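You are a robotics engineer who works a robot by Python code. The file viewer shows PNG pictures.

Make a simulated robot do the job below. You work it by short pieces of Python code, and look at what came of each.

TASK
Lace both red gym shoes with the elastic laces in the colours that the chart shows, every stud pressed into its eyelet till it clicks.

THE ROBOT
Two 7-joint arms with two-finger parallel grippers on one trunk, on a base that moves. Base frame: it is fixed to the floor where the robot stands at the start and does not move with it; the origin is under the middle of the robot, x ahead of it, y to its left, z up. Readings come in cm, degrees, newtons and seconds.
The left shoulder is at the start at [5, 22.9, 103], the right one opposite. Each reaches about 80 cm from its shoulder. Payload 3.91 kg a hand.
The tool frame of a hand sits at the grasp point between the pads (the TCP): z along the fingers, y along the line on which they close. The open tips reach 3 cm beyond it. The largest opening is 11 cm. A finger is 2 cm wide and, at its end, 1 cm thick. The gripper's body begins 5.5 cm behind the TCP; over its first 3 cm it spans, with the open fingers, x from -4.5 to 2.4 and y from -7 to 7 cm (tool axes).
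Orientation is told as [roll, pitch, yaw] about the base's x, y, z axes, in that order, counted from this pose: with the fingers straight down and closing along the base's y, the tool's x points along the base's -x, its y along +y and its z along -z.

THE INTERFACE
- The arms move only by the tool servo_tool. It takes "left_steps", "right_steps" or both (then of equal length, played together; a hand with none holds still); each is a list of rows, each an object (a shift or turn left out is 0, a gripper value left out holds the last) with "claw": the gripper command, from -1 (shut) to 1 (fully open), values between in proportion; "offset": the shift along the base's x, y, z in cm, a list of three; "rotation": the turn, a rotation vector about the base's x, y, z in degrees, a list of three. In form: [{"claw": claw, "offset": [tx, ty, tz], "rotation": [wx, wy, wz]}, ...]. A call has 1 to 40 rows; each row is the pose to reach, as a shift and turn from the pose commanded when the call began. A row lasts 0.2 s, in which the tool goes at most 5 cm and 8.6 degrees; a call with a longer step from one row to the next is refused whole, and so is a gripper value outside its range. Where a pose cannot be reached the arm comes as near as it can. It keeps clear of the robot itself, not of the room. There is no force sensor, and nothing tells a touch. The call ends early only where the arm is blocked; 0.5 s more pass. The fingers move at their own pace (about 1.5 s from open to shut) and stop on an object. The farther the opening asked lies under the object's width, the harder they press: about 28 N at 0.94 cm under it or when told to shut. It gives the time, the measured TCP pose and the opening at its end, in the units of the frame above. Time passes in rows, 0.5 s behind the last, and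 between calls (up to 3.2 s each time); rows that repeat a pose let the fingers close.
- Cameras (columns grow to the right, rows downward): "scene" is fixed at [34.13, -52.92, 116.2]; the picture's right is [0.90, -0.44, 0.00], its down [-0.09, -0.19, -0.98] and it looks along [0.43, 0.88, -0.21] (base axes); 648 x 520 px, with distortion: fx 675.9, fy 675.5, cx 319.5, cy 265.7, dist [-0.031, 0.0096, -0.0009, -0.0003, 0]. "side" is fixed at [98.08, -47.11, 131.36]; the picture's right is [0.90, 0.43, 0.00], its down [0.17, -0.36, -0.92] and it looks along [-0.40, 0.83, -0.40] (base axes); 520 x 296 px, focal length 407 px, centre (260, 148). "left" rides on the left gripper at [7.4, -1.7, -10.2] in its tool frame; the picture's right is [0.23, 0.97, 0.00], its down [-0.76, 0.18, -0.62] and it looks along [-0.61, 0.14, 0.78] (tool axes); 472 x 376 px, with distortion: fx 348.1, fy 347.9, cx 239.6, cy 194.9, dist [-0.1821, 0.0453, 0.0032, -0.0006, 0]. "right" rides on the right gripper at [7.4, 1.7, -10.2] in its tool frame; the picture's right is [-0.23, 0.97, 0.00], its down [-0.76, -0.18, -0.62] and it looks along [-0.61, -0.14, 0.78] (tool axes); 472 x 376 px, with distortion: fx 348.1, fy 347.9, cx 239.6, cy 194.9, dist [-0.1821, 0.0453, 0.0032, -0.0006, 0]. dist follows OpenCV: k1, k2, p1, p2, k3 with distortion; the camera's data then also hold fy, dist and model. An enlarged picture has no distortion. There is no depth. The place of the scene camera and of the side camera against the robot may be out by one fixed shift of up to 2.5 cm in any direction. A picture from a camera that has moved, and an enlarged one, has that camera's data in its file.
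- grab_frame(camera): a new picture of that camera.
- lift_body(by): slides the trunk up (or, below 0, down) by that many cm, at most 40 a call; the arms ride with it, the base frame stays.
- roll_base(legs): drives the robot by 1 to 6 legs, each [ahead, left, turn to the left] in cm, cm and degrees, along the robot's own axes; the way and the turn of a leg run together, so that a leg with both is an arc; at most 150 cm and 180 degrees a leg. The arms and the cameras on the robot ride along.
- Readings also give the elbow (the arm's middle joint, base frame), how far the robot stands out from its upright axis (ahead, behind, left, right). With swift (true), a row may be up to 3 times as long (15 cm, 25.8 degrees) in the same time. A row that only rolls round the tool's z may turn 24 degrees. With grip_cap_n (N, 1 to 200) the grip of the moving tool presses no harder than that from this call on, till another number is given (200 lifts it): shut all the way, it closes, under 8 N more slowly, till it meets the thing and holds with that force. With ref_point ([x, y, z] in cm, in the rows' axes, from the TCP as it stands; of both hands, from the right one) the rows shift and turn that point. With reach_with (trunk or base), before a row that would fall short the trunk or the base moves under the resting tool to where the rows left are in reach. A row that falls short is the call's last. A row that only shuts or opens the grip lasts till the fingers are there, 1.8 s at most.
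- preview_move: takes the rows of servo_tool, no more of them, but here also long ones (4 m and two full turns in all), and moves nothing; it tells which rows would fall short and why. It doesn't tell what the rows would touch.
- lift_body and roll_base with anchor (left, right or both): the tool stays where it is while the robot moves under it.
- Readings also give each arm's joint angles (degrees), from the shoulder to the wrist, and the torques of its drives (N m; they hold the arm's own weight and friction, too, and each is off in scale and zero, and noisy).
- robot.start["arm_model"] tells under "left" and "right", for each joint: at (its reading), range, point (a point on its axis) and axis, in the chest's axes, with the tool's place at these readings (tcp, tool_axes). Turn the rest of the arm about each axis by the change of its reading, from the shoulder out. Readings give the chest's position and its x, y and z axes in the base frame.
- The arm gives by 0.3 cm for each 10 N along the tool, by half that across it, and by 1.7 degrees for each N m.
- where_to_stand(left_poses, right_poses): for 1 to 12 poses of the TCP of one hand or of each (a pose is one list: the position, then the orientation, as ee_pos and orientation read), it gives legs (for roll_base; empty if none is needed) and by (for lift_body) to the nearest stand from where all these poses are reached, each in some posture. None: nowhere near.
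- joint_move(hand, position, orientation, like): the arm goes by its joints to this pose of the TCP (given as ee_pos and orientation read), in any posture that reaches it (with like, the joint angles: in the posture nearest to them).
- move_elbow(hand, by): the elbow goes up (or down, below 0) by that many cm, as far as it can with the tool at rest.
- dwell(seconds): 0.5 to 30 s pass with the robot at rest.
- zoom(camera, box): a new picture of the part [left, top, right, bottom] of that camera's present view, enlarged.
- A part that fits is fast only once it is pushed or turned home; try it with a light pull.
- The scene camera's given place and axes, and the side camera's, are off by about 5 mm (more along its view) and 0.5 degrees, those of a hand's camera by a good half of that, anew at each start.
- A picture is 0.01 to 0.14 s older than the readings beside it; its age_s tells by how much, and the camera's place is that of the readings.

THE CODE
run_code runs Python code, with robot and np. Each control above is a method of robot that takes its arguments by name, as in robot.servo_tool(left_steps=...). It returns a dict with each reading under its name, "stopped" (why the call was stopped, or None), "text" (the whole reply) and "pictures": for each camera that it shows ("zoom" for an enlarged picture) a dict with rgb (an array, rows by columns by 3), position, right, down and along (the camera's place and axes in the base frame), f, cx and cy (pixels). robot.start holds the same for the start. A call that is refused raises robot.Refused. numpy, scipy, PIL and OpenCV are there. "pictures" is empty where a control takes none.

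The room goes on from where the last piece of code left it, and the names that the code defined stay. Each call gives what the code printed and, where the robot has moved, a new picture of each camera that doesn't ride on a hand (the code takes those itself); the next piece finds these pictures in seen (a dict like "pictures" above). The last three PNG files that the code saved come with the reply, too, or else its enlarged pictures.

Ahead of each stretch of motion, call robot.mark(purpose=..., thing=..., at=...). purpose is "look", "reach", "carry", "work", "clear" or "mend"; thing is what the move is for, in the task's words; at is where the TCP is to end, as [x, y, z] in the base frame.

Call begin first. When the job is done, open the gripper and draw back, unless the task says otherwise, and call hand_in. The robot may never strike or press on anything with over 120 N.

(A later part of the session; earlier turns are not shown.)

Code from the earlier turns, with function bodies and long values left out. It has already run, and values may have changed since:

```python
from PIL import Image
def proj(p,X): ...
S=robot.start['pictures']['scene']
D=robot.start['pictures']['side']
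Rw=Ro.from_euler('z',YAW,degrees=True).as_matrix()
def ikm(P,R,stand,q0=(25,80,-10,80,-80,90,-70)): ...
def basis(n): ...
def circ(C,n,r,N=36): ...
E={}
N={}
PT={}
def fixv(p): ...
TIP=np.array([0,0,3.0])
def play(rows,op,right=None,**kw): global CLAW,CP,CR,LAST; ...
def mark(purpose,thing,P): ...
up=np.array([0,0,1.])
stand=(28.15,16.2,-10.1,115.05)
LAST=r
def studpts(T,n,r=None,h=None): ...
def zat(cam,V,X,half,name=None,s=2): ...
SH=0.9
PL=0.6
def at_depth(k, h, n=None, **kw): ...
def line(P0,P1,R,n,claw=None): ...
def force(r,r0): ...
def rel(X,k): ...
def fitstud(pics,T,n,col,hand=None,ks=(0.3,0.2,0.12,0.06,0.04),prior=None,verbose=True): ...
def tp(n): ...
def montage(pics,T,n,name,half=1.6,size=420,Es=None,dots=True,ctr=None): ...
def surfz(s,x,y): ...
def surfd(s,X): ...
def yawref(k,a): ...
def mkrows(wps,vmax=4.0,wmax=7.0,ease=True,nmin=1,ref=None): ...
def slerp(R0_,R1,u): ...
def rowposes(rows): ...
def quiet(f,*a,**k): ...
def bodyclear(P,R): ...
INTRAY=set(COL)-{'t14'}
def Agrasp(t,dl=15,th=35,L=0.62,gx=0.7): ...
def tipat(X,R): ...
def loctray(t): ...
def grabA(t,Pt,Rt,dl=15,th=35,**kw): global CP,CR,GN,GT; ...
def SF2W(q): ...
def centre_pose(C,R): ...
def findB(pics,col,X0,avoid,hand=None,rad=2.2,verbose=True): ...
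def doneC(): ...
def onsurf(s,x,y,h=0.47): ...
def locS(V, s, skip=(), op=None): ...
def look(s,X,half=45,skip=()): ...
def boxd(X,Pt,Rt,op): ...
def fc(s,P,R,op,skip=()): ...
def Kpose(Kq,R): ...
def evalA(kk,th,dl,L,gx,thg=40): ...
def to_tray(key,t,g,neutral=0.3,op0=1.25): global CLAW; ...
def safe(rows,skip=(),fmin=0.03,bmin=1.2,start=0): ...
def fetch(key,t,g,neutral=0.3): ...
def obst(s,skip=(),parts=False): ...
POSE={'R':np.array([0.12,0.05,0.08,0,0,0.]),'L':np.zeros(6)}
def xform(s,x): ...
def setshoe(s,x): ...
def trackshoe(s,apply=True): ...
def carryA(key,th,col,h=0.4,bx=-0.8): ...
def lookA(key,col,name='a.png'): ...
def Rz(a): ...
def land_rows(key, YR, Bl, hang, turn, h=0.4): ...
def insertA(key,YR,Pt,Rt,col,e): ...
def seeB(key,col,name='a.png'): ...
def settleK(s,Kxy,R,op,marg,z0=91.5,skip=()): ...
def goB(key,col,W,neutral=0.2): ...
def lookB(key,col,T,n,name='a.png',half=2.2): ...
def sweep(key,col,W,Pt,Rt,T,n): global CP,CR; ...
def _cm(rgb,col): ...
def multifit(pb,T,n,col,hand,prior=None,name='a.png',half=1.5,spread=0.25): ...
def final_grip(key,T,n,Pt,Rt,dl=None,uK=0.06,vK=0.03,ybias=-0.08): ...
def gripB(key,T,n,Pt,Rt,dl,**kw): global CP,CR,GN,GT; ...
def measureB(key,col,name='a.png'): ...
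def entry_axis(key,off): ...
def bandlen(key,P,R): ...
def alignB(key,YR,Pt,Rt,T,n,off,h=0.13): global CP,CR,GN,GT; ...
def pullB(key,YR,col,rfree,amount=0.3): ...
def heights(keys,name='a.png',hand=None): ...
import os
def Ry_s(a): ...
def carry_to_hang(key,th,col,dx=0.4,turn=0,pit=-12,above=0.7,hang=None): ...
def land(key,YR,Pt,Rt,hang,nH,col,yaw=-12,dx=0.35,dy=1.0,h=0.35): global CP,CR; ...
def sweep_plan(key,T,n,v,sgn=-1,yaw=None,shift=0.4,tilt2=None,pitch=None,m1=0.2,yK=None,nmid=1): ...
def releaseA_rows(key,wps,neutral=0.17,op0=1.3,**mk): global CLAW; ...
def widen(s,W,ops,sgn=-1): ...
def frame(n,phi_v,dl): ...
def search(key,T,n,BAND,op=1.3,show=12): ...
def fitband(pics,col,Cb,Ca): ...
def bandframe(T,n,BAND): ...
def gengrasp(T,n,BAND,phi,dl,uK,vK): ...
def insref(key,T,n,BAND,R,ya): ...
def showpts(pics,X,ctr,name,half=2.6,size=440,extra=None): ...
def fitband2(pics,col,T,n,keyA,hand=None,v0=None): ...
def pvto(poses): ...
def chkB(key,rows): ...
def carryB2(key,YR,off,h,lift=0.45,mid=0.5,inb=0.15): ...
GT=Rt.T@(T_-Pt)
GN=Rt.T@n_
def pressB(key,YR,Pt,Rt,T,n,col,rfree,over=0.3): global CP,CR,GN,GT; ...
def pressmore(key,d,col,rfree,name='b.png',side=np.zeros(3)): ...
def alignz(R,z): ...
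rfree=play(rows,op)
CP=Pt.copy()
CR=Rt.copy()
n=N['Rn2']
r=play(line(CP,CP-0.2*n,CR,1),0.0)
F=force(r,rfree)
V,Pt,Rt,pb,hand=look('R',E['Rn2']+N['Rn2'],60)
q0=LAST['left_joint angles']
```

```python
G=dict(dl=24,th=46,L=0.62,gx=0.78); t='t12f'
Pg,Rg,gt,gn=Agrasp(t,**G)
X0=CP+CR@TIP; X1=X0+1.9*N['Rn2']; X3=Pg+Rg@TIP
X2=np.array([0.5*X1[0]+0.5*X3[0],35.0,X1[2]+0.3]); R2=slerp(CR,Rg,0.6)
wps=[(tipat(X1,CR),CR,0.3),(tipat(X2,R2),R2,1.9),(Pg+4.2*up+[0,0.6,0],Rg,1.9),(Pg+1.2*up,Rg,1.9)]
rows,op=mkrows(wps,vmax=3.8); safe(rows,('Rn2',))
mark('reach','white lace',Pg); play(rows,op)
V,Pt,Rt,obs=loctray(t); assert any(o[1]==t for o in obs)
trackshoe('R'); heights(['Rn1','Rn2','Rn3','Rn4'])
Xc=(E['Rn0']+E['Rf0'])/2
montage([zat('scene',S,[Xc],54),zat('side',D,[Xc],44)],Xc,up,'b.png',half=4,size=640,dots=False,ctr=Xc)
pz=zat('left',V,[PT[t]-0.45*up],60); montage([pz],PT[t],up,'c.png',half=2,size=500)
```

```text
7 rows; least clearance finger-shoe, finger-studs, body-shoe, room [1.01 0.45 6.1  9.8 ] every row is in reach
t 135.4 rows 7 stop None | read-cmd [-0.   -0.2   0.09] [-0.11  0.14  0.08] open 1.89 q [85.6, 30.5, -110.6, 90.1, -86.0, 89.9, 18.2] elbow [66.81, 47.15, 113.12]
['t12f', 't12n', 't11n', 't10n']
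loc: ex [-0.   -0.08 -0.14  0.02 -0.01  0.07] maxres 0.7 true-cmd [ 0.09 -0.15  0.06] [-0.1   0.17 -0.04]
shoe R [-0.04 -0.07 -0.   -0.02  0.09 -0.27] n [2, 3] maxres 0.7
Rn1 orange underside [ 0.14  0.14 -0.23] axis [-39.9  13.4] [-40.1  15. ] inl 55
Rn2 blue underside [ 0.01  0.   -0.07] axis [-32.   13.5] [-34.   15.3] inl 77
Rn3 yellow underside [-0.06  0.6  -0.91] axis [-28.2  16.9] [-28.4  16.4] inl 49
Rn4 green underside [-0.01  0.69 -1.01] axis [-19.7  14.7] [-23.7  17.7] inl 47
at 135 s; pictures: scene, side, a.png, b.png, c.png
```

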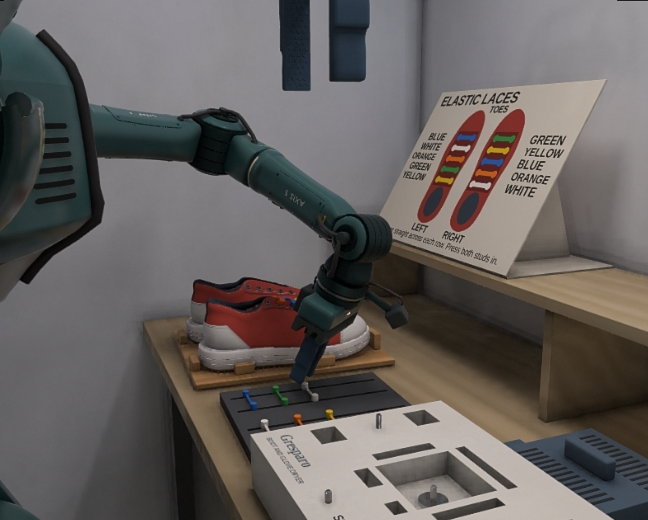

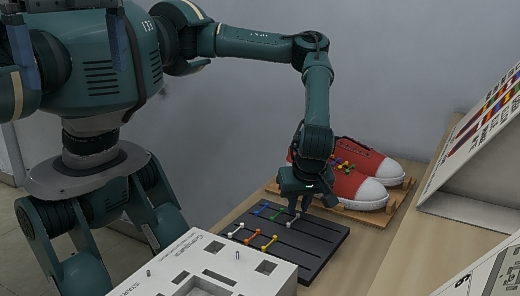

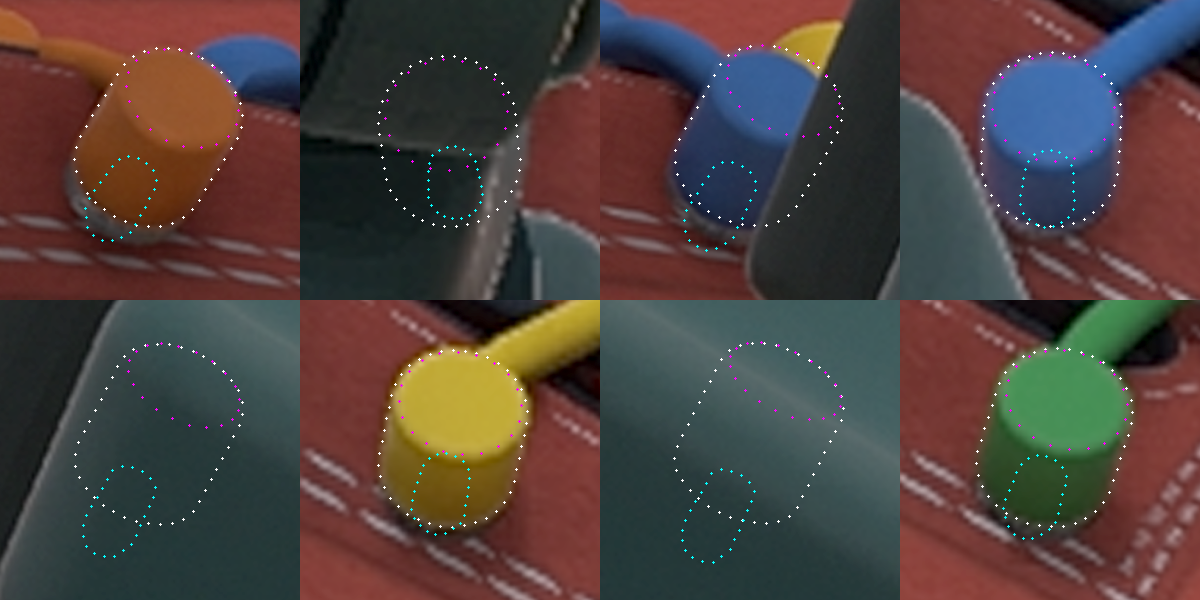

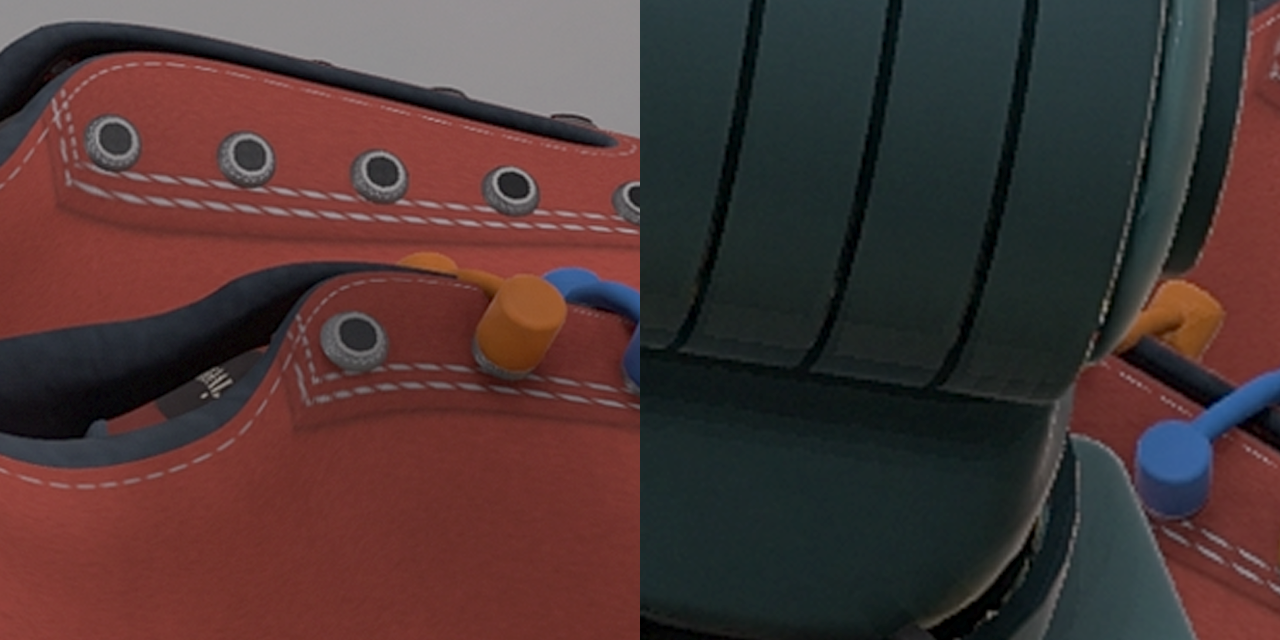

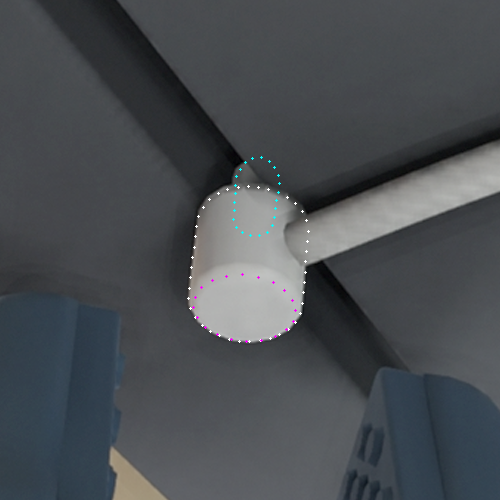

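```python
r=grabA('t12f',Pt,Rt,**G)
KEY='Rf0'; COLN='white'
for th in (44,46,48):
    P2,R2=at_depth(KEY,-PL,roll_ref=yawref(KEY,th)); print(th,fc('R',P2,R2,0.74,(KEY,)),fc('R',P2,R2,1.25,(KEY,)),bodyclear(P2,R2))
for x in (65.5,66,66.5,67,67.5,68): print(x,[round(float(surfz('R',np.array(x),np.array(y))),2) for y in (49.5,50,50.5,51,51.5,52,52.5,53)])
print(Rw.T@E['Rn0'],Rw.T@E['Rf0'],Rw.T@E['Rn1'],Rw.T@E['Rf1'])
```

```text
t 136.7 rows 4 stop None | read-cmd [-0.17  0.04  0.08] [-0.39 -0.31  0.1 ] open 0.76 q [84.4, 30.6, -111.1, 89.8, -87.3, 88.4, 18.3] elbow [67.01, 46.88, 112.63]
in hand [0.55 0.01 2.45] [-0.41  0.   -0.91] plan [0.53 0.   2.43] [-0.41  0.   -0.91] inl 21
44 [0.36, 0.61, 0.12, 0.91] [0.35, 0.55, 0.12, 0.91] {'R': 7.1, 'L': 2.3, 'Rbox': 6.5, 'Lbox': 0.9, 'wall': 12.9, 'shelf': 9.3, 'dryer': 99.0}
46 [0.36, 0.65, 0.17, 0.95] [0.35, 0.59, 0.17, 0.95] {'R': 7.0, 'L': 2.1, 'Rbox': 6.4, 'Lbox': 0.7, 'wall': 12.8, 'shelf': 9.1, 'dryer': 99.0}
48 [0.36, 0.68, 0.21, 0.98] [0.35, 0.64, 0.21, 0.98] {'R': 6.9, 'L': 1.9, 'Rbox': 6.4, 'Lbox': 0.5, 'wall': 12.7, 'shelf': 8.9, 'dryer': 99.0}
65.5 [88.53, 89.04, 89.44, 89.7, 89.8, 89.75, 89.52, 89.1]
66 [88.51, 89.01, 89.41, 89.67, 89.78, 89.72, 89.49, 89.07]
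66.5 [88.48, 88.98, 89.38, 89.64, 89.75, 89.7, 89.46, 89.04]
67 [88.43, 88.92, 89.31, 89.56, 89.66, 89.6, 89.37, 88.95]
67.5 [88.36, 88.84, 89.22, 89.46, 89.55, 89.49, 89.25, 88.83]
68 [88.3, 88.77, 89.13, 89.36, 89.44, 89.37, 89.13, 88.71]
[66.62 49.81 89.07] [66.68 53.72 88.45] [68.54 49.8  88.77] [68.56 53.69 88.05]
at 137 s; pictures: scene, side, a.png
```

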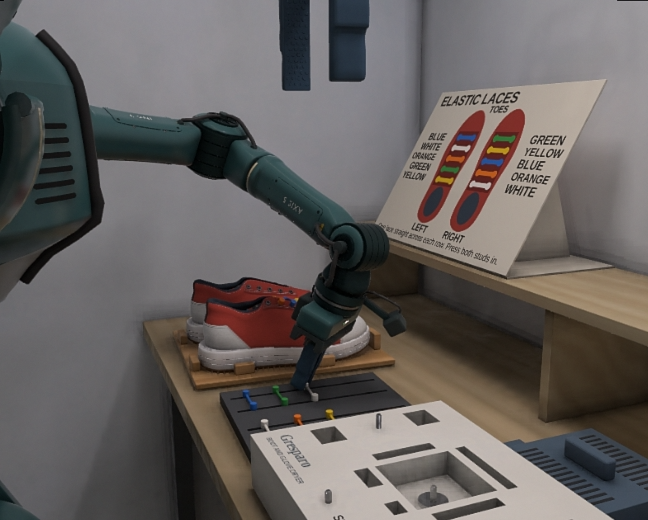

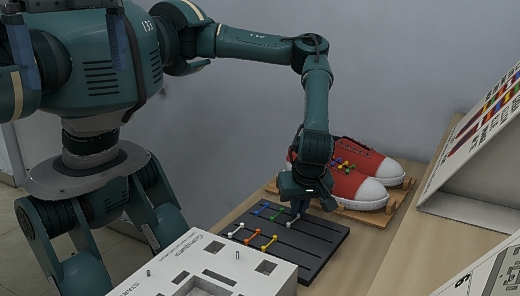

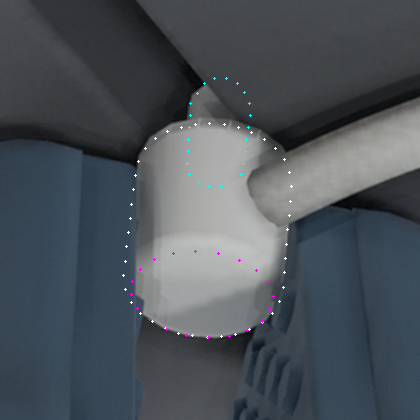

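```python
YR,Pt,Rt,hang,nH,pb=carry_to_hang(KEY,46,COLN,dx=0.15)
```

```text
11 rows; least clearance finger-shoe, finger-studs, body-shoe, room [ 1.06  3.62  6.1  12.3 ] every row is in reach
t 139.4 rows 11 stop None | read-cmd [-0.43 -0.13 -0.06] [-0.08 -0.3   0.22] open 0.72 q [83.7, 74.4, -91.8, 88.0, -54.0, 91.4, -49.1] elbow [52.34, 65.05, 115.0]
shoe R [-0.04 -0.07 -0.   -0.01  0.03 -0.24] n [5, 5] maxres 1.6
loc Rn0 Rf0 Rn1 Rf1 Rn2 Rf2 Rf3 Rf4 ex [ 0.08  0.04 -0.24] sd [0.03 0.03 0.03] maxres 2.3 true-cmd [-0.22  0.03  0.05] [ 0.06 -0.24  0.23]
B centre [66.58 50.83 90.81] axis [-0.15 -0.99  0.08] yaw(top to toe) -9 elev 4 band [0.06 0.07 1.  ] inl [127, 127, 111] over surf [1.13]
hang [-0.14 -1.4  -3.08]
at 140 s; pictures: scene, side, a.png
```

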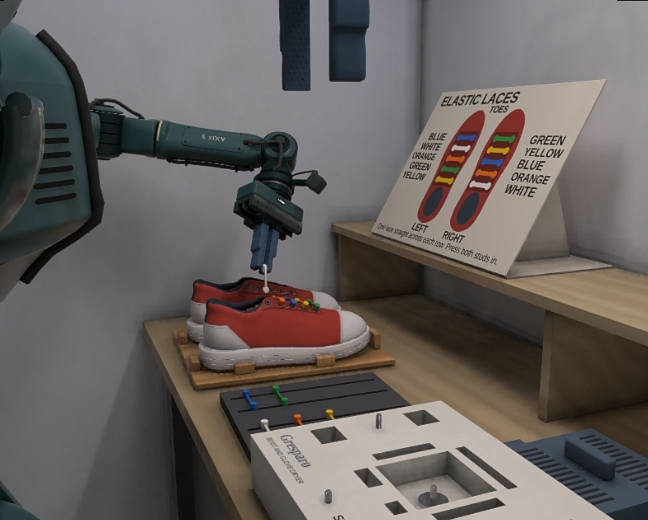

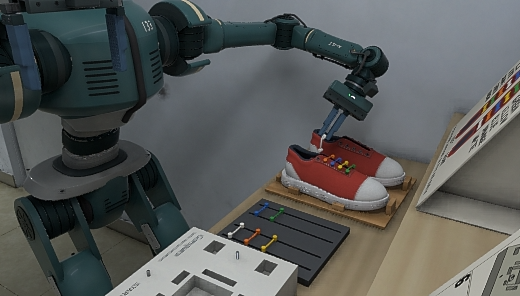

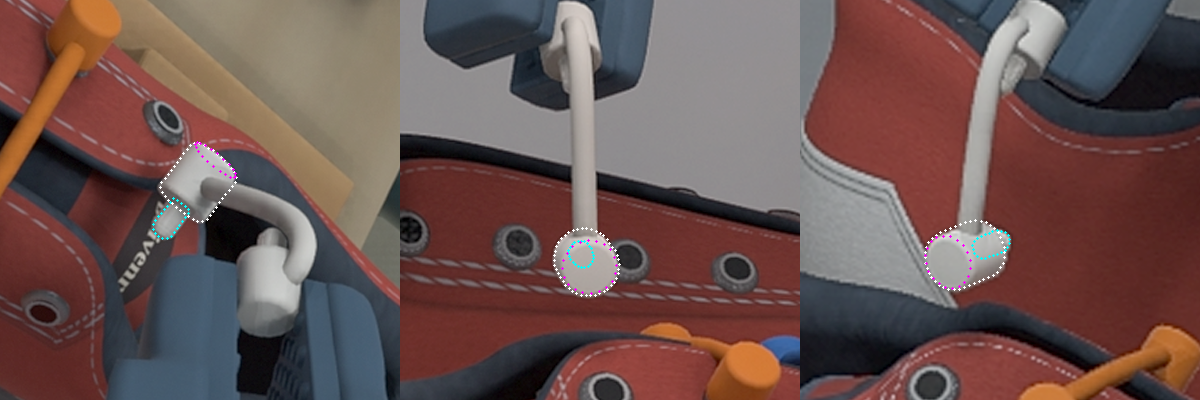

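```python
Xg=np.array([SF2W([x,y,float(surfz('R',np.array(x),np.array(y)))]) for x in (66.0,66.5,67.0,67.5) for y in (50.0,50.4,50.8,51.2)])
V=robot.grab_frame(camera='left')['pictures']['left']; Xc=SF2W([66.8,50.8,89.4])
pb2=[zat('left',V,[Xc],50),zat('scene',S,[Xc],54),zat('side',D,[Xc],44)]
showpts(pb2,Xg,Xc,'a.png',half=2.0,size=520)
```

```text
at 140 s; pictures: a.png
```

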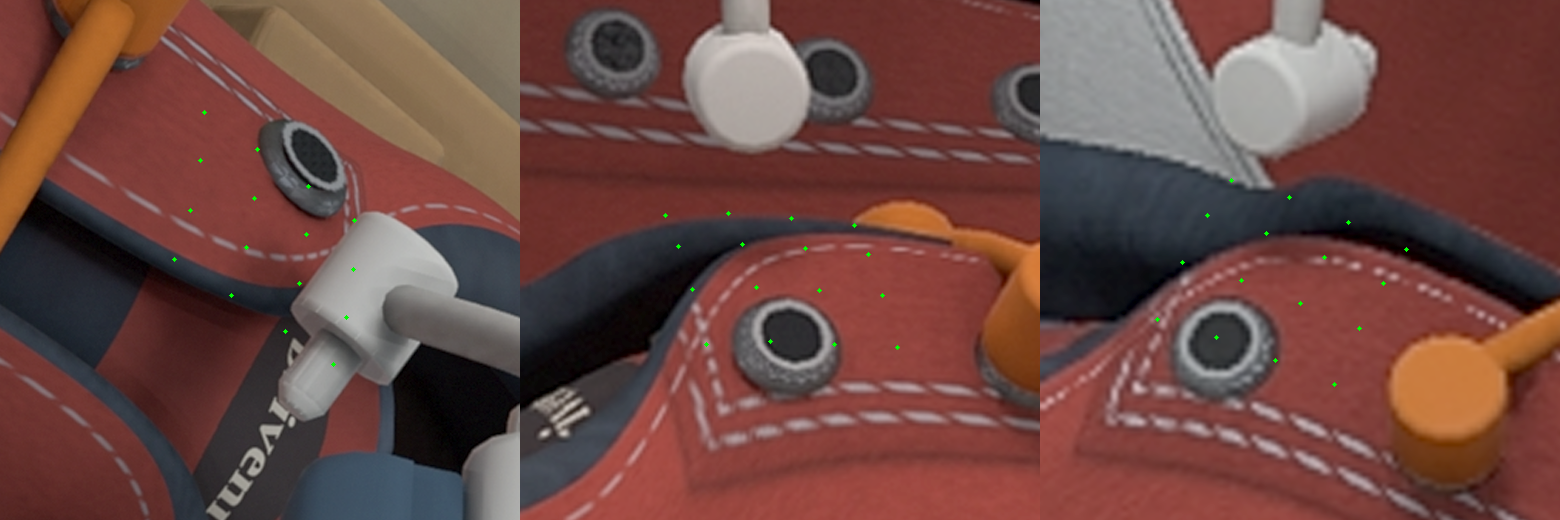

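```python
def land2_rows(key,YR,Pt,Rt,hang,nH,yaw=-11,dx=0.35,dy=0.8,h=0.3,off=20,sag=1.3):
    global CP,CR
    s=key[0]; m=Rw.T@nH; turn=yaw-np.degrees(np.arctan2(m[0],-m[1])); turn=turn if abs(turn)>4 else 0
    q=Rw.T@E[s+'n'+key[2]]; Bl=onsurf(s,q[0]+dx,q[1]+dy)
    Ph,Rh=at_depth(key,h,n=entry_axis(key,off),roll_ref=YR); ref=GT-0.45*GN; Ch=Ph+Rh@ref
    R4=Rz(turn)@CR; C4=Bl-Rz(turn)@hang; w4=(centre_pose(C4,R4),R4,None)
    rows,op=mkrows([(w4[0]+[0,0,0.4],R4,None),w4] if abs(turn)>7 else [w4],vmax=0.7,ref=ref,nmin=2)
    a=C4-Bl; b=Ch-Bl
    for u,w in ((0.14,0.05),(0.32,0.2),(0.52,0.42),(0.72,0.68),(0.89,0.9),(1.0,1.0)):
        d=(1-u)*a/np.linalg.norm(a)+u*b/np.linalg.norm(b); d/=np.linalg.norm(d)
        L=(1-u)*np.linalg.norm(a)+u*np.linalg.norm(b)-sag*u*(1-u)
        R=slerp(R4,Rh,w); P=centre_pose(Bl+L*d,R); rows+=line(P,P,R,1,claw=0)
    print('turn',round(turn),'B lands',Rw.T@Bl,'hang',np.linalg.norm(a).round(2),'reach at hover',np.linalg.norm(b).round(2),'seated',np.linalg.norm(E[key]+0.45*N[key]-Bl).round(2),'pin over surface',np.round([surfd(s,P+R@(GT-1.5*GN))[0] for P,R in rowposes(rows)],2))
    return rows
CP=CP+0.6*(Pt-CP)
for off in (0,20,28):
    rows=land2_rows(KEY,YR,Pt,Rt,hang,nH,off=off)
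    for h,w in ((0.12,1),(-0.1,0.95),(-0.2,0.7),(-0.3,0.44),(-0.43,0.18),(-0.6,0)):
        P,R=at_depth(KEY,h,n=entry_axis(KEY,off*w),roll_ref=YR); print('   ',h,fc('R',P,R,0.74,(KEY,)),np.linalg.norm(P+R@(GT-0.45*GN)-SF2W([66.97,50.45,89.8])).round(2))
```

```text
turn 0 B lands [66.97 50.61 89.92] hang 3.38 reach at hover 4.27 seated 3.69 pin over surface [3.06 2.66 2.4  1.88 1.28 0.85 0.63 0.49]
    0.12 [1.03, 1.1, 0.47, 1.24] 4.28
    -0.1 [0.83, 0.95, 0.37, 1.15] 4.13
    -0.2 [0.74, 0.87, 0.33, 1.11] 4.06
    -0.3 [0.64, 0.8, 0.29, 1.07] 3.99
    -0.43 [0.52, 0.73, 0.24, 1.02] 3.91
    -0.6 [0.36, 0.65, 0.17, 0.95] 3.8
turn 0 B lands [66.97 50.61 89.92] hang 3.38 reach at hover 3.98 seated 3.69 pin over surface [3.06 2.66 2.36 1.8  1.19 0.78 0.59 0.49]
    0.12 [0.88, 1.2, 0.46, 1.19] 3.99
    -0.1 [0.69, 1.01, 0.32, 1.06] 3.85
    -0.2 [0.67, 0.92, 0.28, 1.03] 3.85
    -0.3 [0.64, 0.83, 0.24, 1.01] 3.87
    -0.43 [0.55, 0.73, 0.21, 0.99] 3.86
    -0.6 [0.36, 0.65, 0.17, 0.95] 3.8
turn 0 B lands [66.97 50.61 89.92] hang 3.38 reach at hover 3.85 seated 3.69 pin over surface [3.06 2.66 2.34 1.76 1.14 0.75 0.58 0.49]
    0.12 [0.75, 1.22, 0.47, 1.16] 3.86
    -0.1 [0.59, 1.03, 0.32, 1.02] 3.72
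    -0.2 [0.6, 0.93, 0.26, 1.0] 3.76
    -0.3 [0.6, 0.85, 0.23, 0.99] 3.81
    -0.43 [0.54, 0.74, 0.21, 0.98] 3.84
    -0.6 [0.36, 0.65, 0.17, 0.95] 3.8
at 140 s; pictures: none, as the robot has not moved
```

```python
OFF=22
rows=land2_rows(KEY,YR,Pt,Rt,hang,nH,off=OFF,h=0.28); safe(rows)
rfree=play(rows,0.0)
Pt,Rt,e,pb=lookA(KEY,COLN)
hand=(Pt,Rt,LAST['left_opening']); Xc=(E[KEY]+E['Rn0'])/2+[0,0,1]
TB,nB,vB=findB(pb,COLN,SF2W([67,50.6,89.9]),doneC()+[Pt+Rt@(GT-0.45*GN)],hand,rad=1.5)
montage(pb,TB,nB,'b.png',half=2.0,size=440)
```

```text
turn 0 B lands [66.97 50.61 89.92] hang 3.38 reach at hover 3.94 seated 3.69 pin over surface [3.06 2.66 2.36 1.79 1.17 0.76 0.57 0.47]
8 rows; least clearance finger-shoe, finger-studs, body-shoe, room [0.81 0.57 5.6  9.3 ] every row is in reach
t 141.9 rows 8 stop None | read-cmd [-0.13 -0.01 -0.18] [ 0.01 -0.3   0.26] open 0.72 q [85.7, 64.9, -98.5, 83.4, -68.5, 98.0, -36.6] elbow [56.9, 61.87, 114.59]
shoe R [-0.04 -0.07 -0.   -0.01  0.03 -0.22] n [5, 5] maxres 1.6
loc Rn0 Rf1 Rf2 Rf3 ex [ 0.01  0.14 -0.25] sd [0.03 0.03 0.04] maxres 1.1 true-cmd [ 0.07  0.08 -0.02] [ 0.1 -0.2  0.3]
tip rel [0.08 0.07 0.36]
B centre [66.77 50.92 90.02] axis [-0.24 -0.94  0.25] yaw(top to toe) -14 elev 14 band [-0.97  0.23 -0.09] inl [76, 74, 55] over surf [0.41]
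at 142 s; pictures: scene, side, a.png, b.png
```

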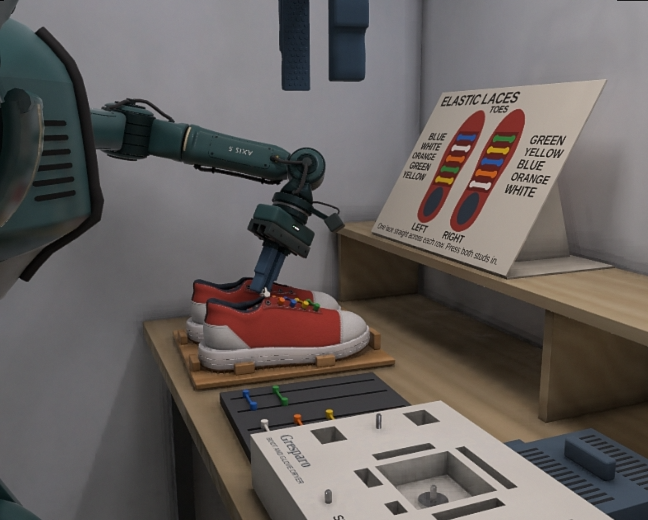

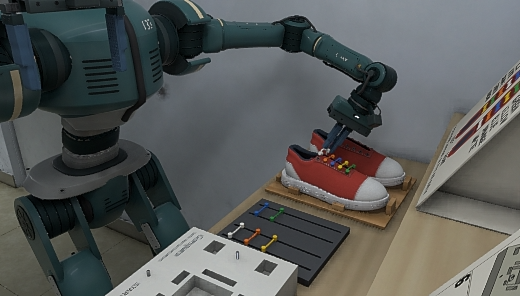

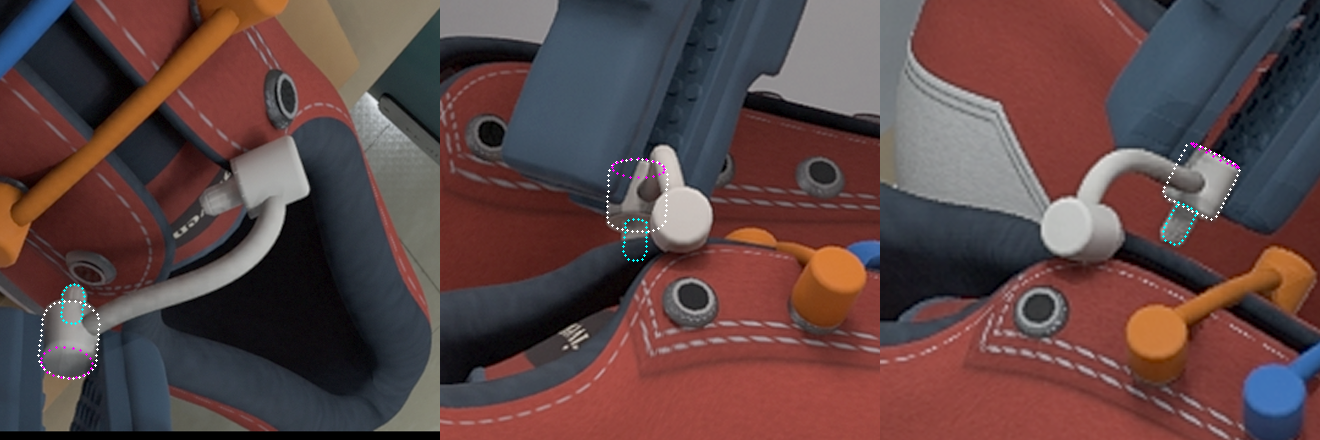

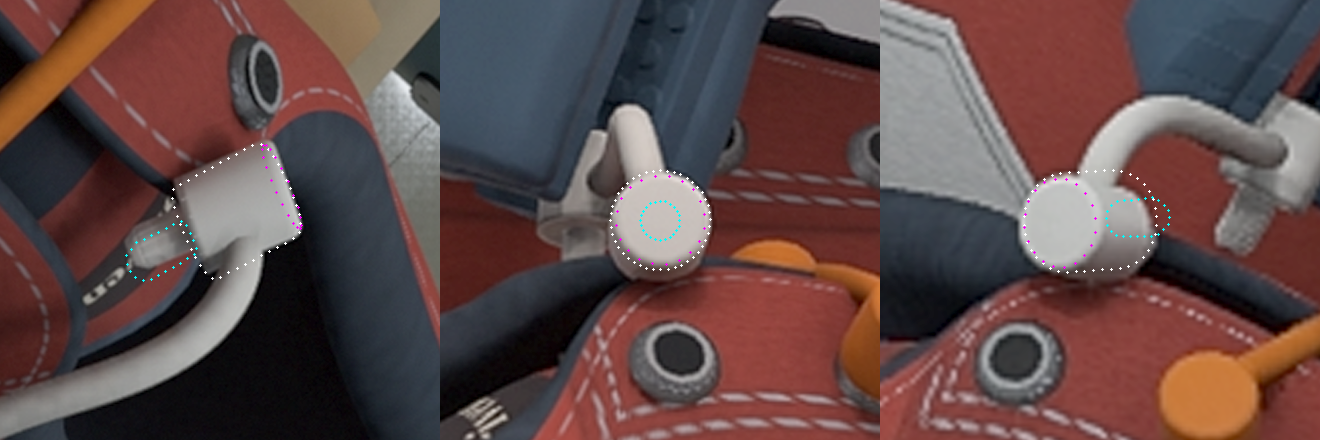

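```python
n0=nB+0.2*up; n0/=np.linalg.norm(n0)
TB,nB=multifit(pb,TB,n0,COLN,hand,name='c.png',half=1.4,spread=0.15)
# align and enter in one flowing move, stopping short of the click
CP=Pt.copy(); CR=Rt.copy()
a_,b_,n_e=basis(N[KEY]); rows=[]
for h,w in ((0.1,1),(-0.08,0.95),(-0.18,0.7),(-0.27,0.42),(-0.34,0.15)):
    P,R=at_depth(KEY,h,n=entry_axis(KEY,OFF*w),roll_ref=YR); P=P+a_*0.12*np.sin(np.radians(OFF*w))*(h<0); rows+=line(P,P,R,1)
print(robot.preview_move(left_steps=rows)['text'])
mark('work','white lace: press its stud into the eyelet',at_depth(KEY,-PL,roll_ref=YR)[0])
r=play(rows,0.0); F=force(r,rfree); print('force',F,F@N[KEY])
Pt,Rt,e,pb=lookA(KEY,COLN); hand=(Pt,Rt,LAST['left_opening'])
TB,nB=multifit(pb,TB,nB,COLN,hand,name='b.png',half=1.6,spread=0.2)
```

```text
B [66.73 50.86 89.98] yaw -11 elev 23 inl [93, 92, 76, 73, 73] in tool [4.02 2.64 3.31] [ 0.65  0.76 -0.06]
every row is in reach
t 143.4 rows 5 stop None | read-cmd [-0.09 -0.02 -0.11] [ 0.09  0.19 -0.27] open 0.72 q [78.6, 65.3, -95.2, 72.7, -54.6, 98.5, -51.5] elbow [55.95, 62.05, 113.27]
force [ 1.06 -3.72 -1.45] -3.4057231462011095
shoe R [-0.04 -0.08  0.   -0.01  0.02 -0.23] n [5, 5] maxres 1.5
loc Rf1 Rf2 Rf3 ex [ 0.04 -0.01 -0.04] sd [0.03 0.04 0.08] maxres 0.4 true-cmd [-0.01  0.17 -0.01] [ 0.02  0.12 -0.28]
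tip rel [-0.07  0.12 -0.21]
B [66.73 50.93 89.98] yaw -8 elev 32 inl [90, 89, 88, 88, 70] in tool [4.06 2.21 3.85] [0.71 0.7  0.09]
at 143 s; pictures: scene, side, c.png, a.png, b.png
```

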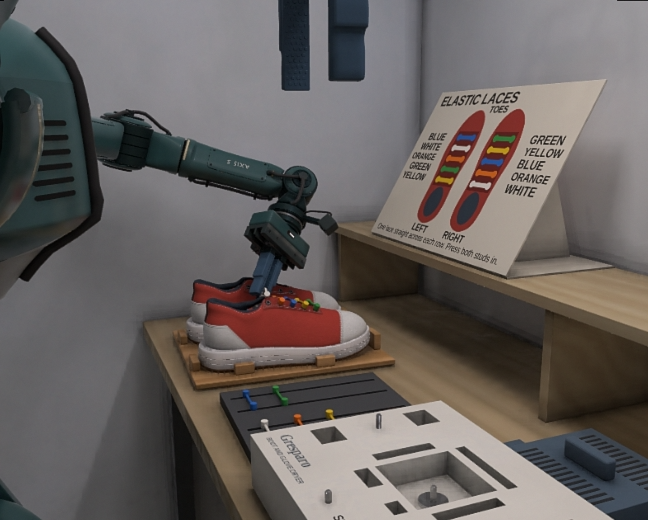

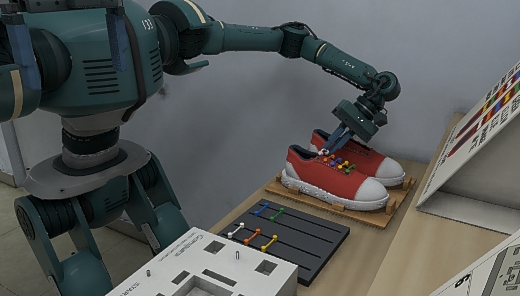

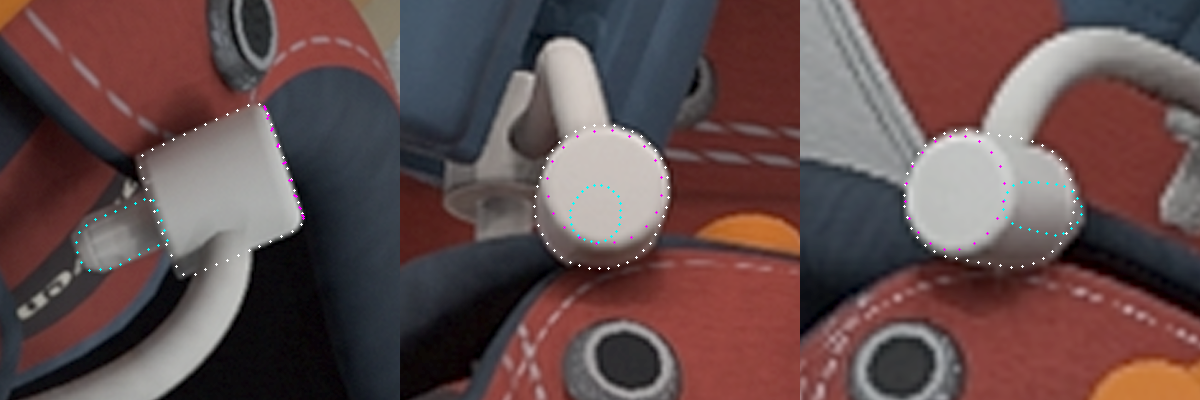

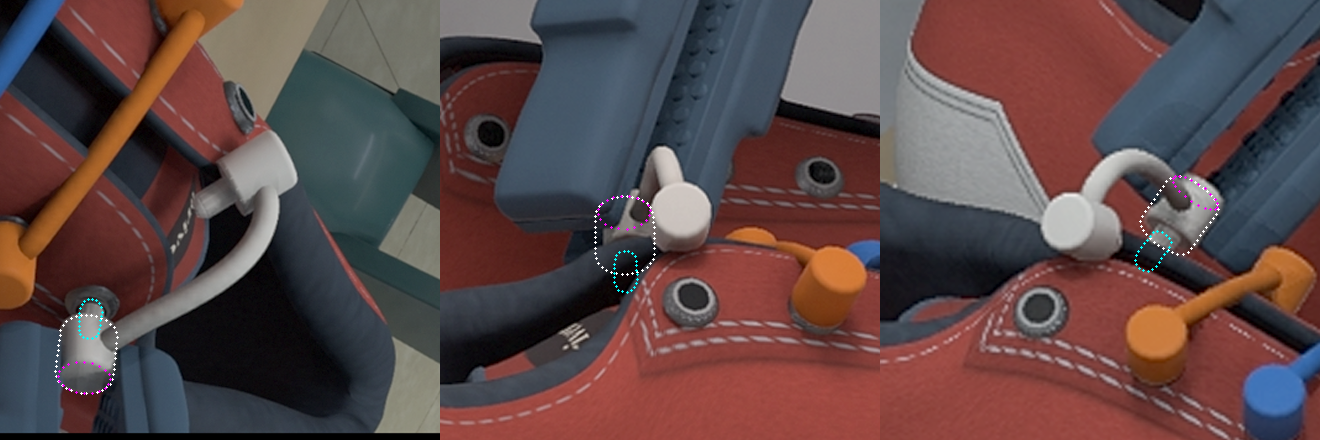

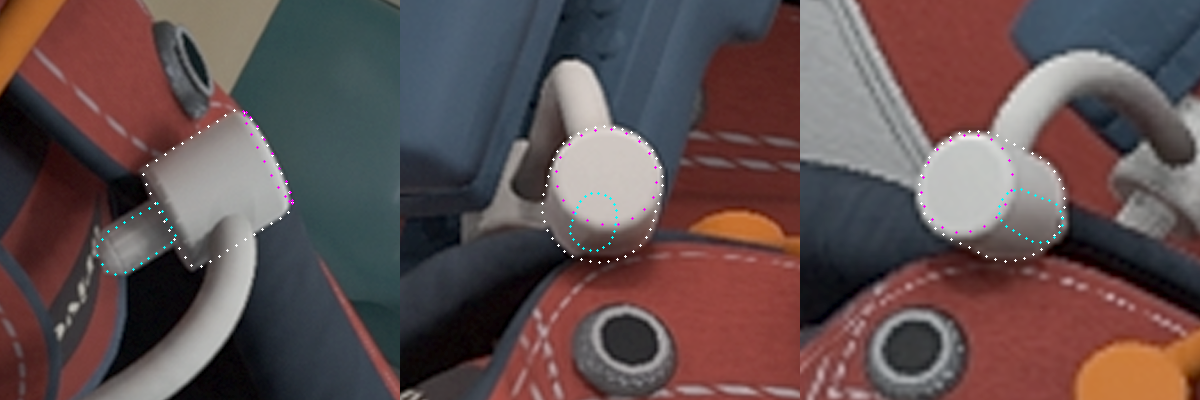

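```python
V=robot.grab_frame(camera='left')['pictures']['left']; Pt,Rt=locS(V,'R',(KEY,))
pz=[zat('left',V,[E[KEY]+0.3*N[KEY]],35),zat('side',D,[E[KEY]],44)]
showpts(pz,circ(E[KEY],N[KEY],0.277,16),E[KEY]+0.3*N[KEY],'a.png',half=1.1,size=560,extra=np.vstack([circ(Pt+Rt@(GT-SH*GN),Rt@GN,0.45,24),circ(Pt+Rt@(GT-1.2*GN),Rt@GN,0.22,16)]))
print(rel(Pt+Rt@(GT-1.5*GN),KEY),rel(Pt+Rt@(GT-SH*GN),KEY),tp(Rt@GN),tp(N[KEY]))
```

```text
loc Rf1 Rf2 Rf3 ex [ 0.04 -0.01 -0.04] sd [0.03 0.04 0.08] maxres 0.5 true-cmd [-0.01  0.17 -0.01] [ 0.02  0.12 -0.29]
[-0.07  0.12 -0.21] [-0.07  0.09  0.39] [51.4 18.3] [54.7 18.9]
at 143 s; pictures: a.png
```

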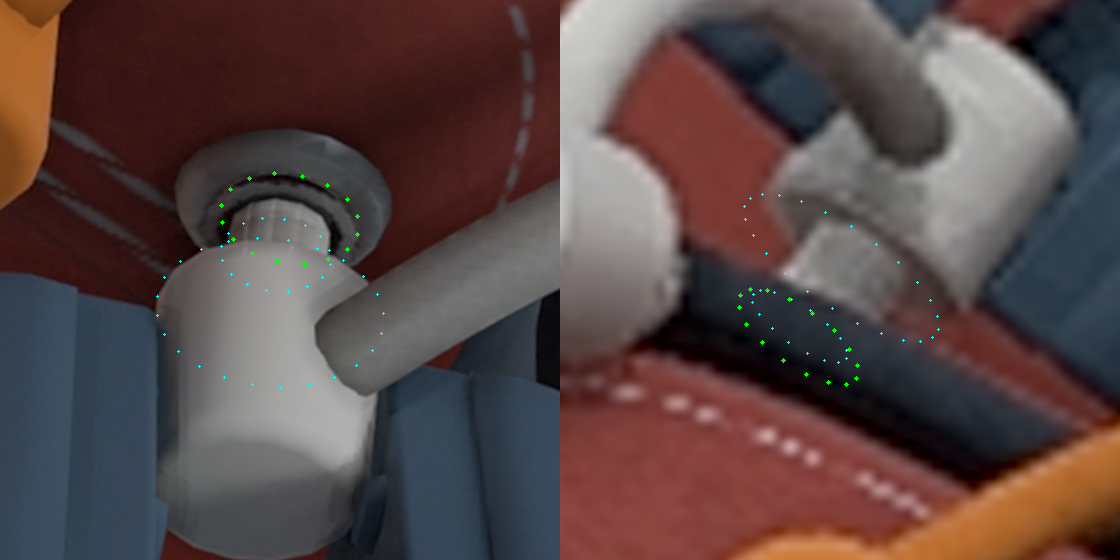

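```python
hand=(Pt,Rt,LAST['left_opening'])
pz3=pz+[zat('scene',S,[E[KEY]],54)]
n0=Rt@GN
for d in (0,0.15,0.3):
    T,n=fitstud(pz,Pt+Rt@GT+d*n0,n0,COLN,hand=hand,prior=lambda T,n:(n-n0)/0.05,ks=(0.12,0.08,0.05,0.04),verbose=False)
    print(fitstud.inl,'tip',rel(T-1.5*n,KEY),'under',rel(T-SH*n,KEY),'in tool',Rt.T@(T-Pt),Rt.T@n)
montage(pz3,T,n,'a.png',half=1.1,size=480)
# manual: underside centre and pin axis in the side view
q=fixv(pz[1]); Cc=E[KEY]+0.3*N[KEY]; c=proj(q,Cc)[0]; pxcm=q['f']/((Cc-q['position'])@q['along']); s_=560/(2.2*pxcm)
uv=c+(np.array([868-560,243])-280)/s_
X=[E[KEY]+h*N[KEY] for h in np.arange(0.2,1.0,0.02)]; dd=np.linalg.norm(proj(q,X)-uv,axis=1)/pxcm; print('underside height by side view',0.2+0.02*dd.argmin(),'miss',dd.min())
```

```text
27 tip [-0.1   0.1  -0.11] under [-0.05  0.01  0.48] in tool [0.68 0.04 2.3 ] [-0.29  0.   -0.96]
28 tip [-0.1   0.1  -0.11] under [-0.05  0.01  0.48] in tool [0.68 0.04 2.3 ] [-0.29  0.   -0.96]
16 tip [-0.01  0.06  0.1 ] under [-0.13  0.    0.68] in tool [0.35 0.24 2.23] [-0.5   0.16 -0.85]
underside height by side view 0.5 miss 0.002113308820745173
at 143 s; pictures: a.png
```

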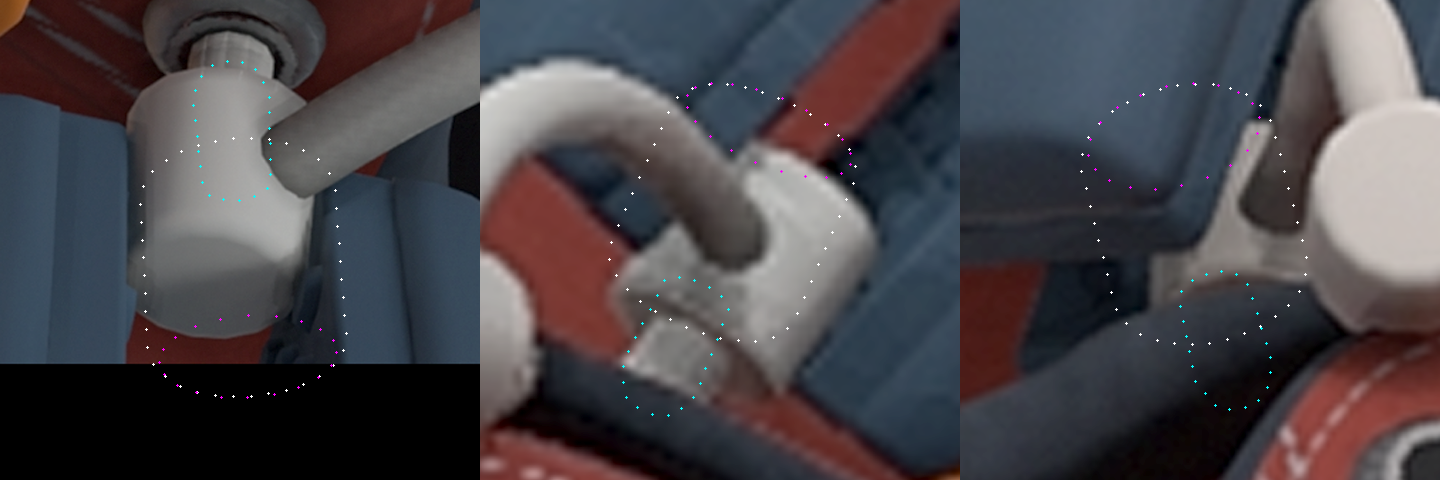

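```python
def depth_fixed(key,col,h0,cams=('side',),name=None):
    pz=[zat(c,{'side':D,'scene':S}[c],[E[key]],{'side':44,'scene':54}[c]) for c in cams]
    pr=lambda T,n:np.r_[(n-N[key])/0.02,rel(T-SH*n,key)[:2]/0.02]
    best=None
    for dh in (0,-0.15,0.15):
        T,n=fitstud(pz,E[key]+(SH+h0+dh)*N[key],N[key],col,hand=(CP,CR,0.74),prior=pr,ks=(0.12,0.08,0.05,0.04),verbose=False)
        if best is None or fitstud.inl>best[0]: best=(fitstud.inl,T,n)
    if name: montage(pz,best[1],best[2],name,half=1.1,size=400)
    return round(float(rel(best[1]-SH*best[2],key)[2]),2),best[0]
r0=LAST; ims=[]
Pe,Re=at_depth(KEY,-0.34,roll_ref=YR); P0=Pe.copy()
for i,dd in enumerate((0.22,0.44)):
    r=play(line(CP,P0-dd*N[KEY],Re,1),0.0); F=force(r,r0)
    V=robot.grab_frame(camera='left')['pictures']['left']; Pt,Rt=quiet(locS,V,'R',(KEY,))
    print('  cmd',dd,'F',F.round(1),round(F@N[KEY],1),'by hand',rel(Pt+Rt@(GT-SH*GN),KEY))
    pz=[zat('left',V,[E[KEY]+0.3*N[KEY]],35),zat('side',D,[E[KEY]],44)]
    showpts(pz,np.array([E[KEY]+h*N[KEY] for h in np.arange(0,0.61,0.1)]),E[KEY]+0.3*N[KEY],'t.png',half=1.1,size=400); ims.append(np.array(Image.open('t.png')))
Image.fromarray(np.hstack(ims)).save('a.png'); os.remove('t.png')
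hand=(Pt,Rt,LAST['left_opening']); pb=[zat('left',V,[TB],60),zat('scene',S,[TB],54),zat('side',D,[TB],44)]
TB,nB=multifit(pb,TB,nB,COLN,hand,name='b.png',half=1.6,spread=0.2)
```

```text
t 144.0 rows 1 stop None | read-cmd [-0.03 -0.05  0.  ] [ 0.15 -0.   -0.25] open 0.72 q [77.1, 65.3, -94.6, 71.1, -52.1, 98.5, -54.1] elbow [55.92, 62.36, 112.78]
  cmd 0.22 F [-0.5 -0.8 -1.3] -1.5 by hand [-0.05  0.1   0.23]
t 144.6 rows 1 stop None | read-cmd [-0.08  0.08 -0.04] [ 0.15 -0.   -0.25] open 0.72 q [76.9, 65.4, -94.6, 71.6, -52.1, 98.2, -53.9] elbow [55.92, 62.36, 112.78]
  cmd 0.44 F [-0.9 -1.1 -1.7] -2.0 by hand [-0.    0.    0.09]
B [66.72 50.84 90.01] yaw -9 elev 26 inl [84, 76, 75, 75, 74] in tool [3.93 2.15 3.9 ] [0.72 0.65 0.24]
at 145 s; pictures: scene, side, a.png, b.png
```

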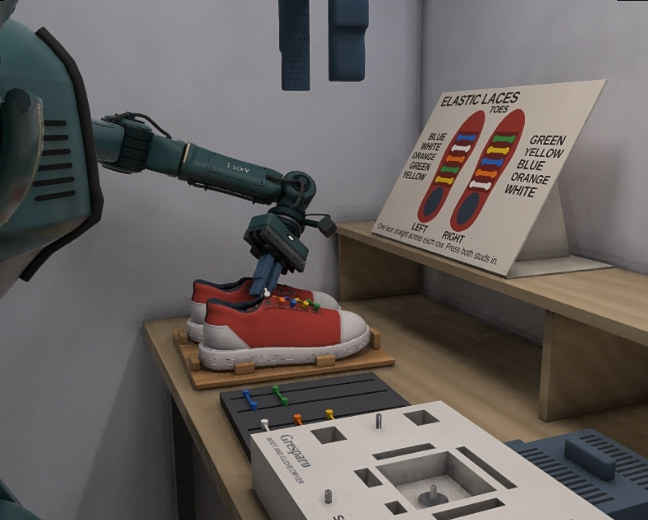

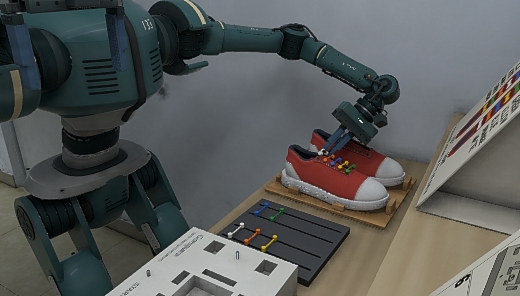

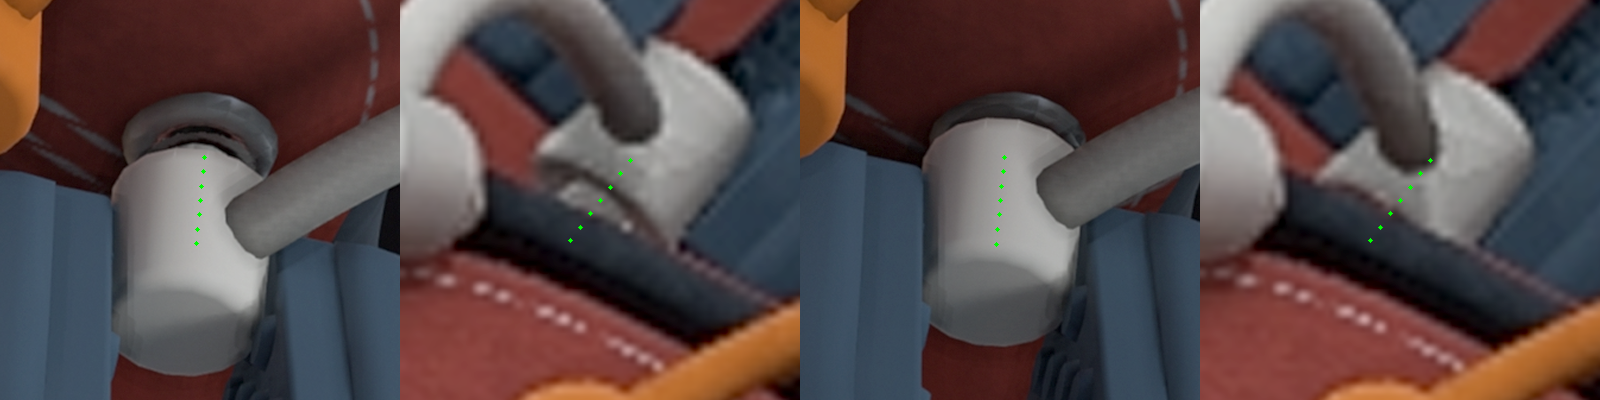

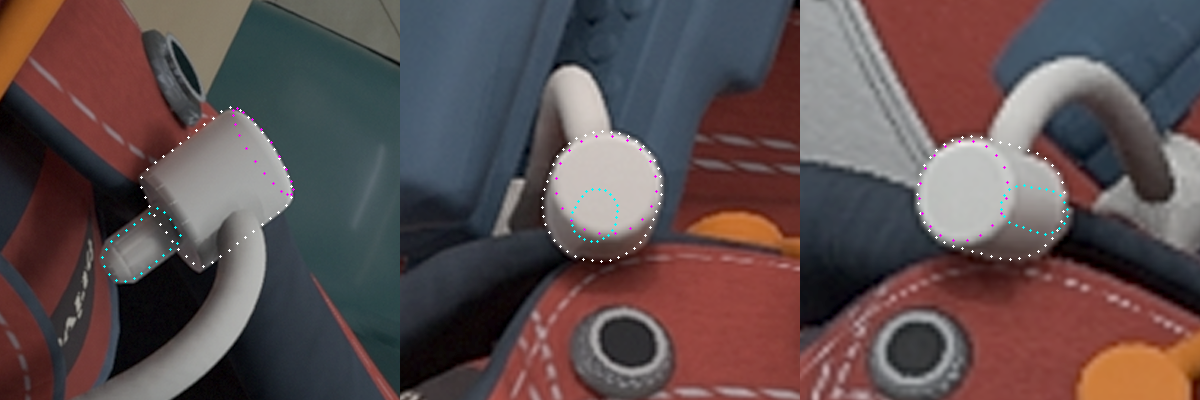

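```python
ims=[]
for i,dd in enumerate((0.66,0.88)):
    r=play(line(CP,P0-dd*N[KEY],Re,1),0.0); F=force(r,r0)
    quiet(trackshoe,'R')
    V=robot.grab_frame(camera='left')['pictures']['left']; Pt,Rt=quiet(locS,V,'R',(KEY,))
    print('  cmd',dd,'F',F.round(1),round(F@N[KEY],1),'by hand',rel(Pt+Rt@(GT-SH*GN),KEY),POSE['R'])
    pz=[zat('left',V,[E[KEY]+0.3*N[KEY]],35),zat('side',D,[E[KEY]],44)]
    showpts(pz,np.array([E[KEY]+h*N[KEY] for h in np.arange(0,0.91,0.1)]),E[KEY]+0.3*N[KEY],'t.png',half=1.1,size=400); ims.append(np.array(Image.open('t.png')))
Image.fromarray(np.hstack(ims)).save('a.png'); os.remove('t.png')
hand=(Pt,Rt,LAST['left_opening']); pb=[zat('left',V,[TB],60),zat('scene',S,[TB],54),zat('side',D,[TB],44)]
TB,nB=multifit(pb,TB,nB,COLN,hand,name='b.png',half=1.6,spread=0.2)
```

```text
t 145.1 rows 1 stop None | read-cmd [-0.04  0.15  0.06] [ 0.03 -0.18 -0.03] open 0.72 q [76.8, 65.4, -94.5, 71.6, -52.1, 98.0, -53.9] elbow [55.92, 62.36, 112.78]
  cmd 0.66 F [-1.3 -2.7 -3.2] -4.2 by hand [-0.08  0.15 -0.12] [-0.04 -0.09  0.   -0.    0.02 -0.27]
t 145.6 rows 1 stop None | read-cmd [0.01 0.33 0.17] [ 0.03 -0.18 -0.03] open 0.72 q [76.7, 65.4, -94.5, 71.7, -52.1, 97.9, -53.9] elbow [55.85, 62.39, 112.58]
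  cmd 0.88 F [-2.3 -5.9 -7.8] -9.6 by hand [-0.08  0.15 -0.12] [-0.04 -0.09  0.01  0.01 -0.01 -0.18]
B [66.71 50.87 89.96] yaw -7 elev 26 inl [84, 84, 84, 83, 73] in tool [3.96 2.12 3.65] [0.75 0.62 0.23]
at 146 s; pictures: scene, side, a.png, b.png
```

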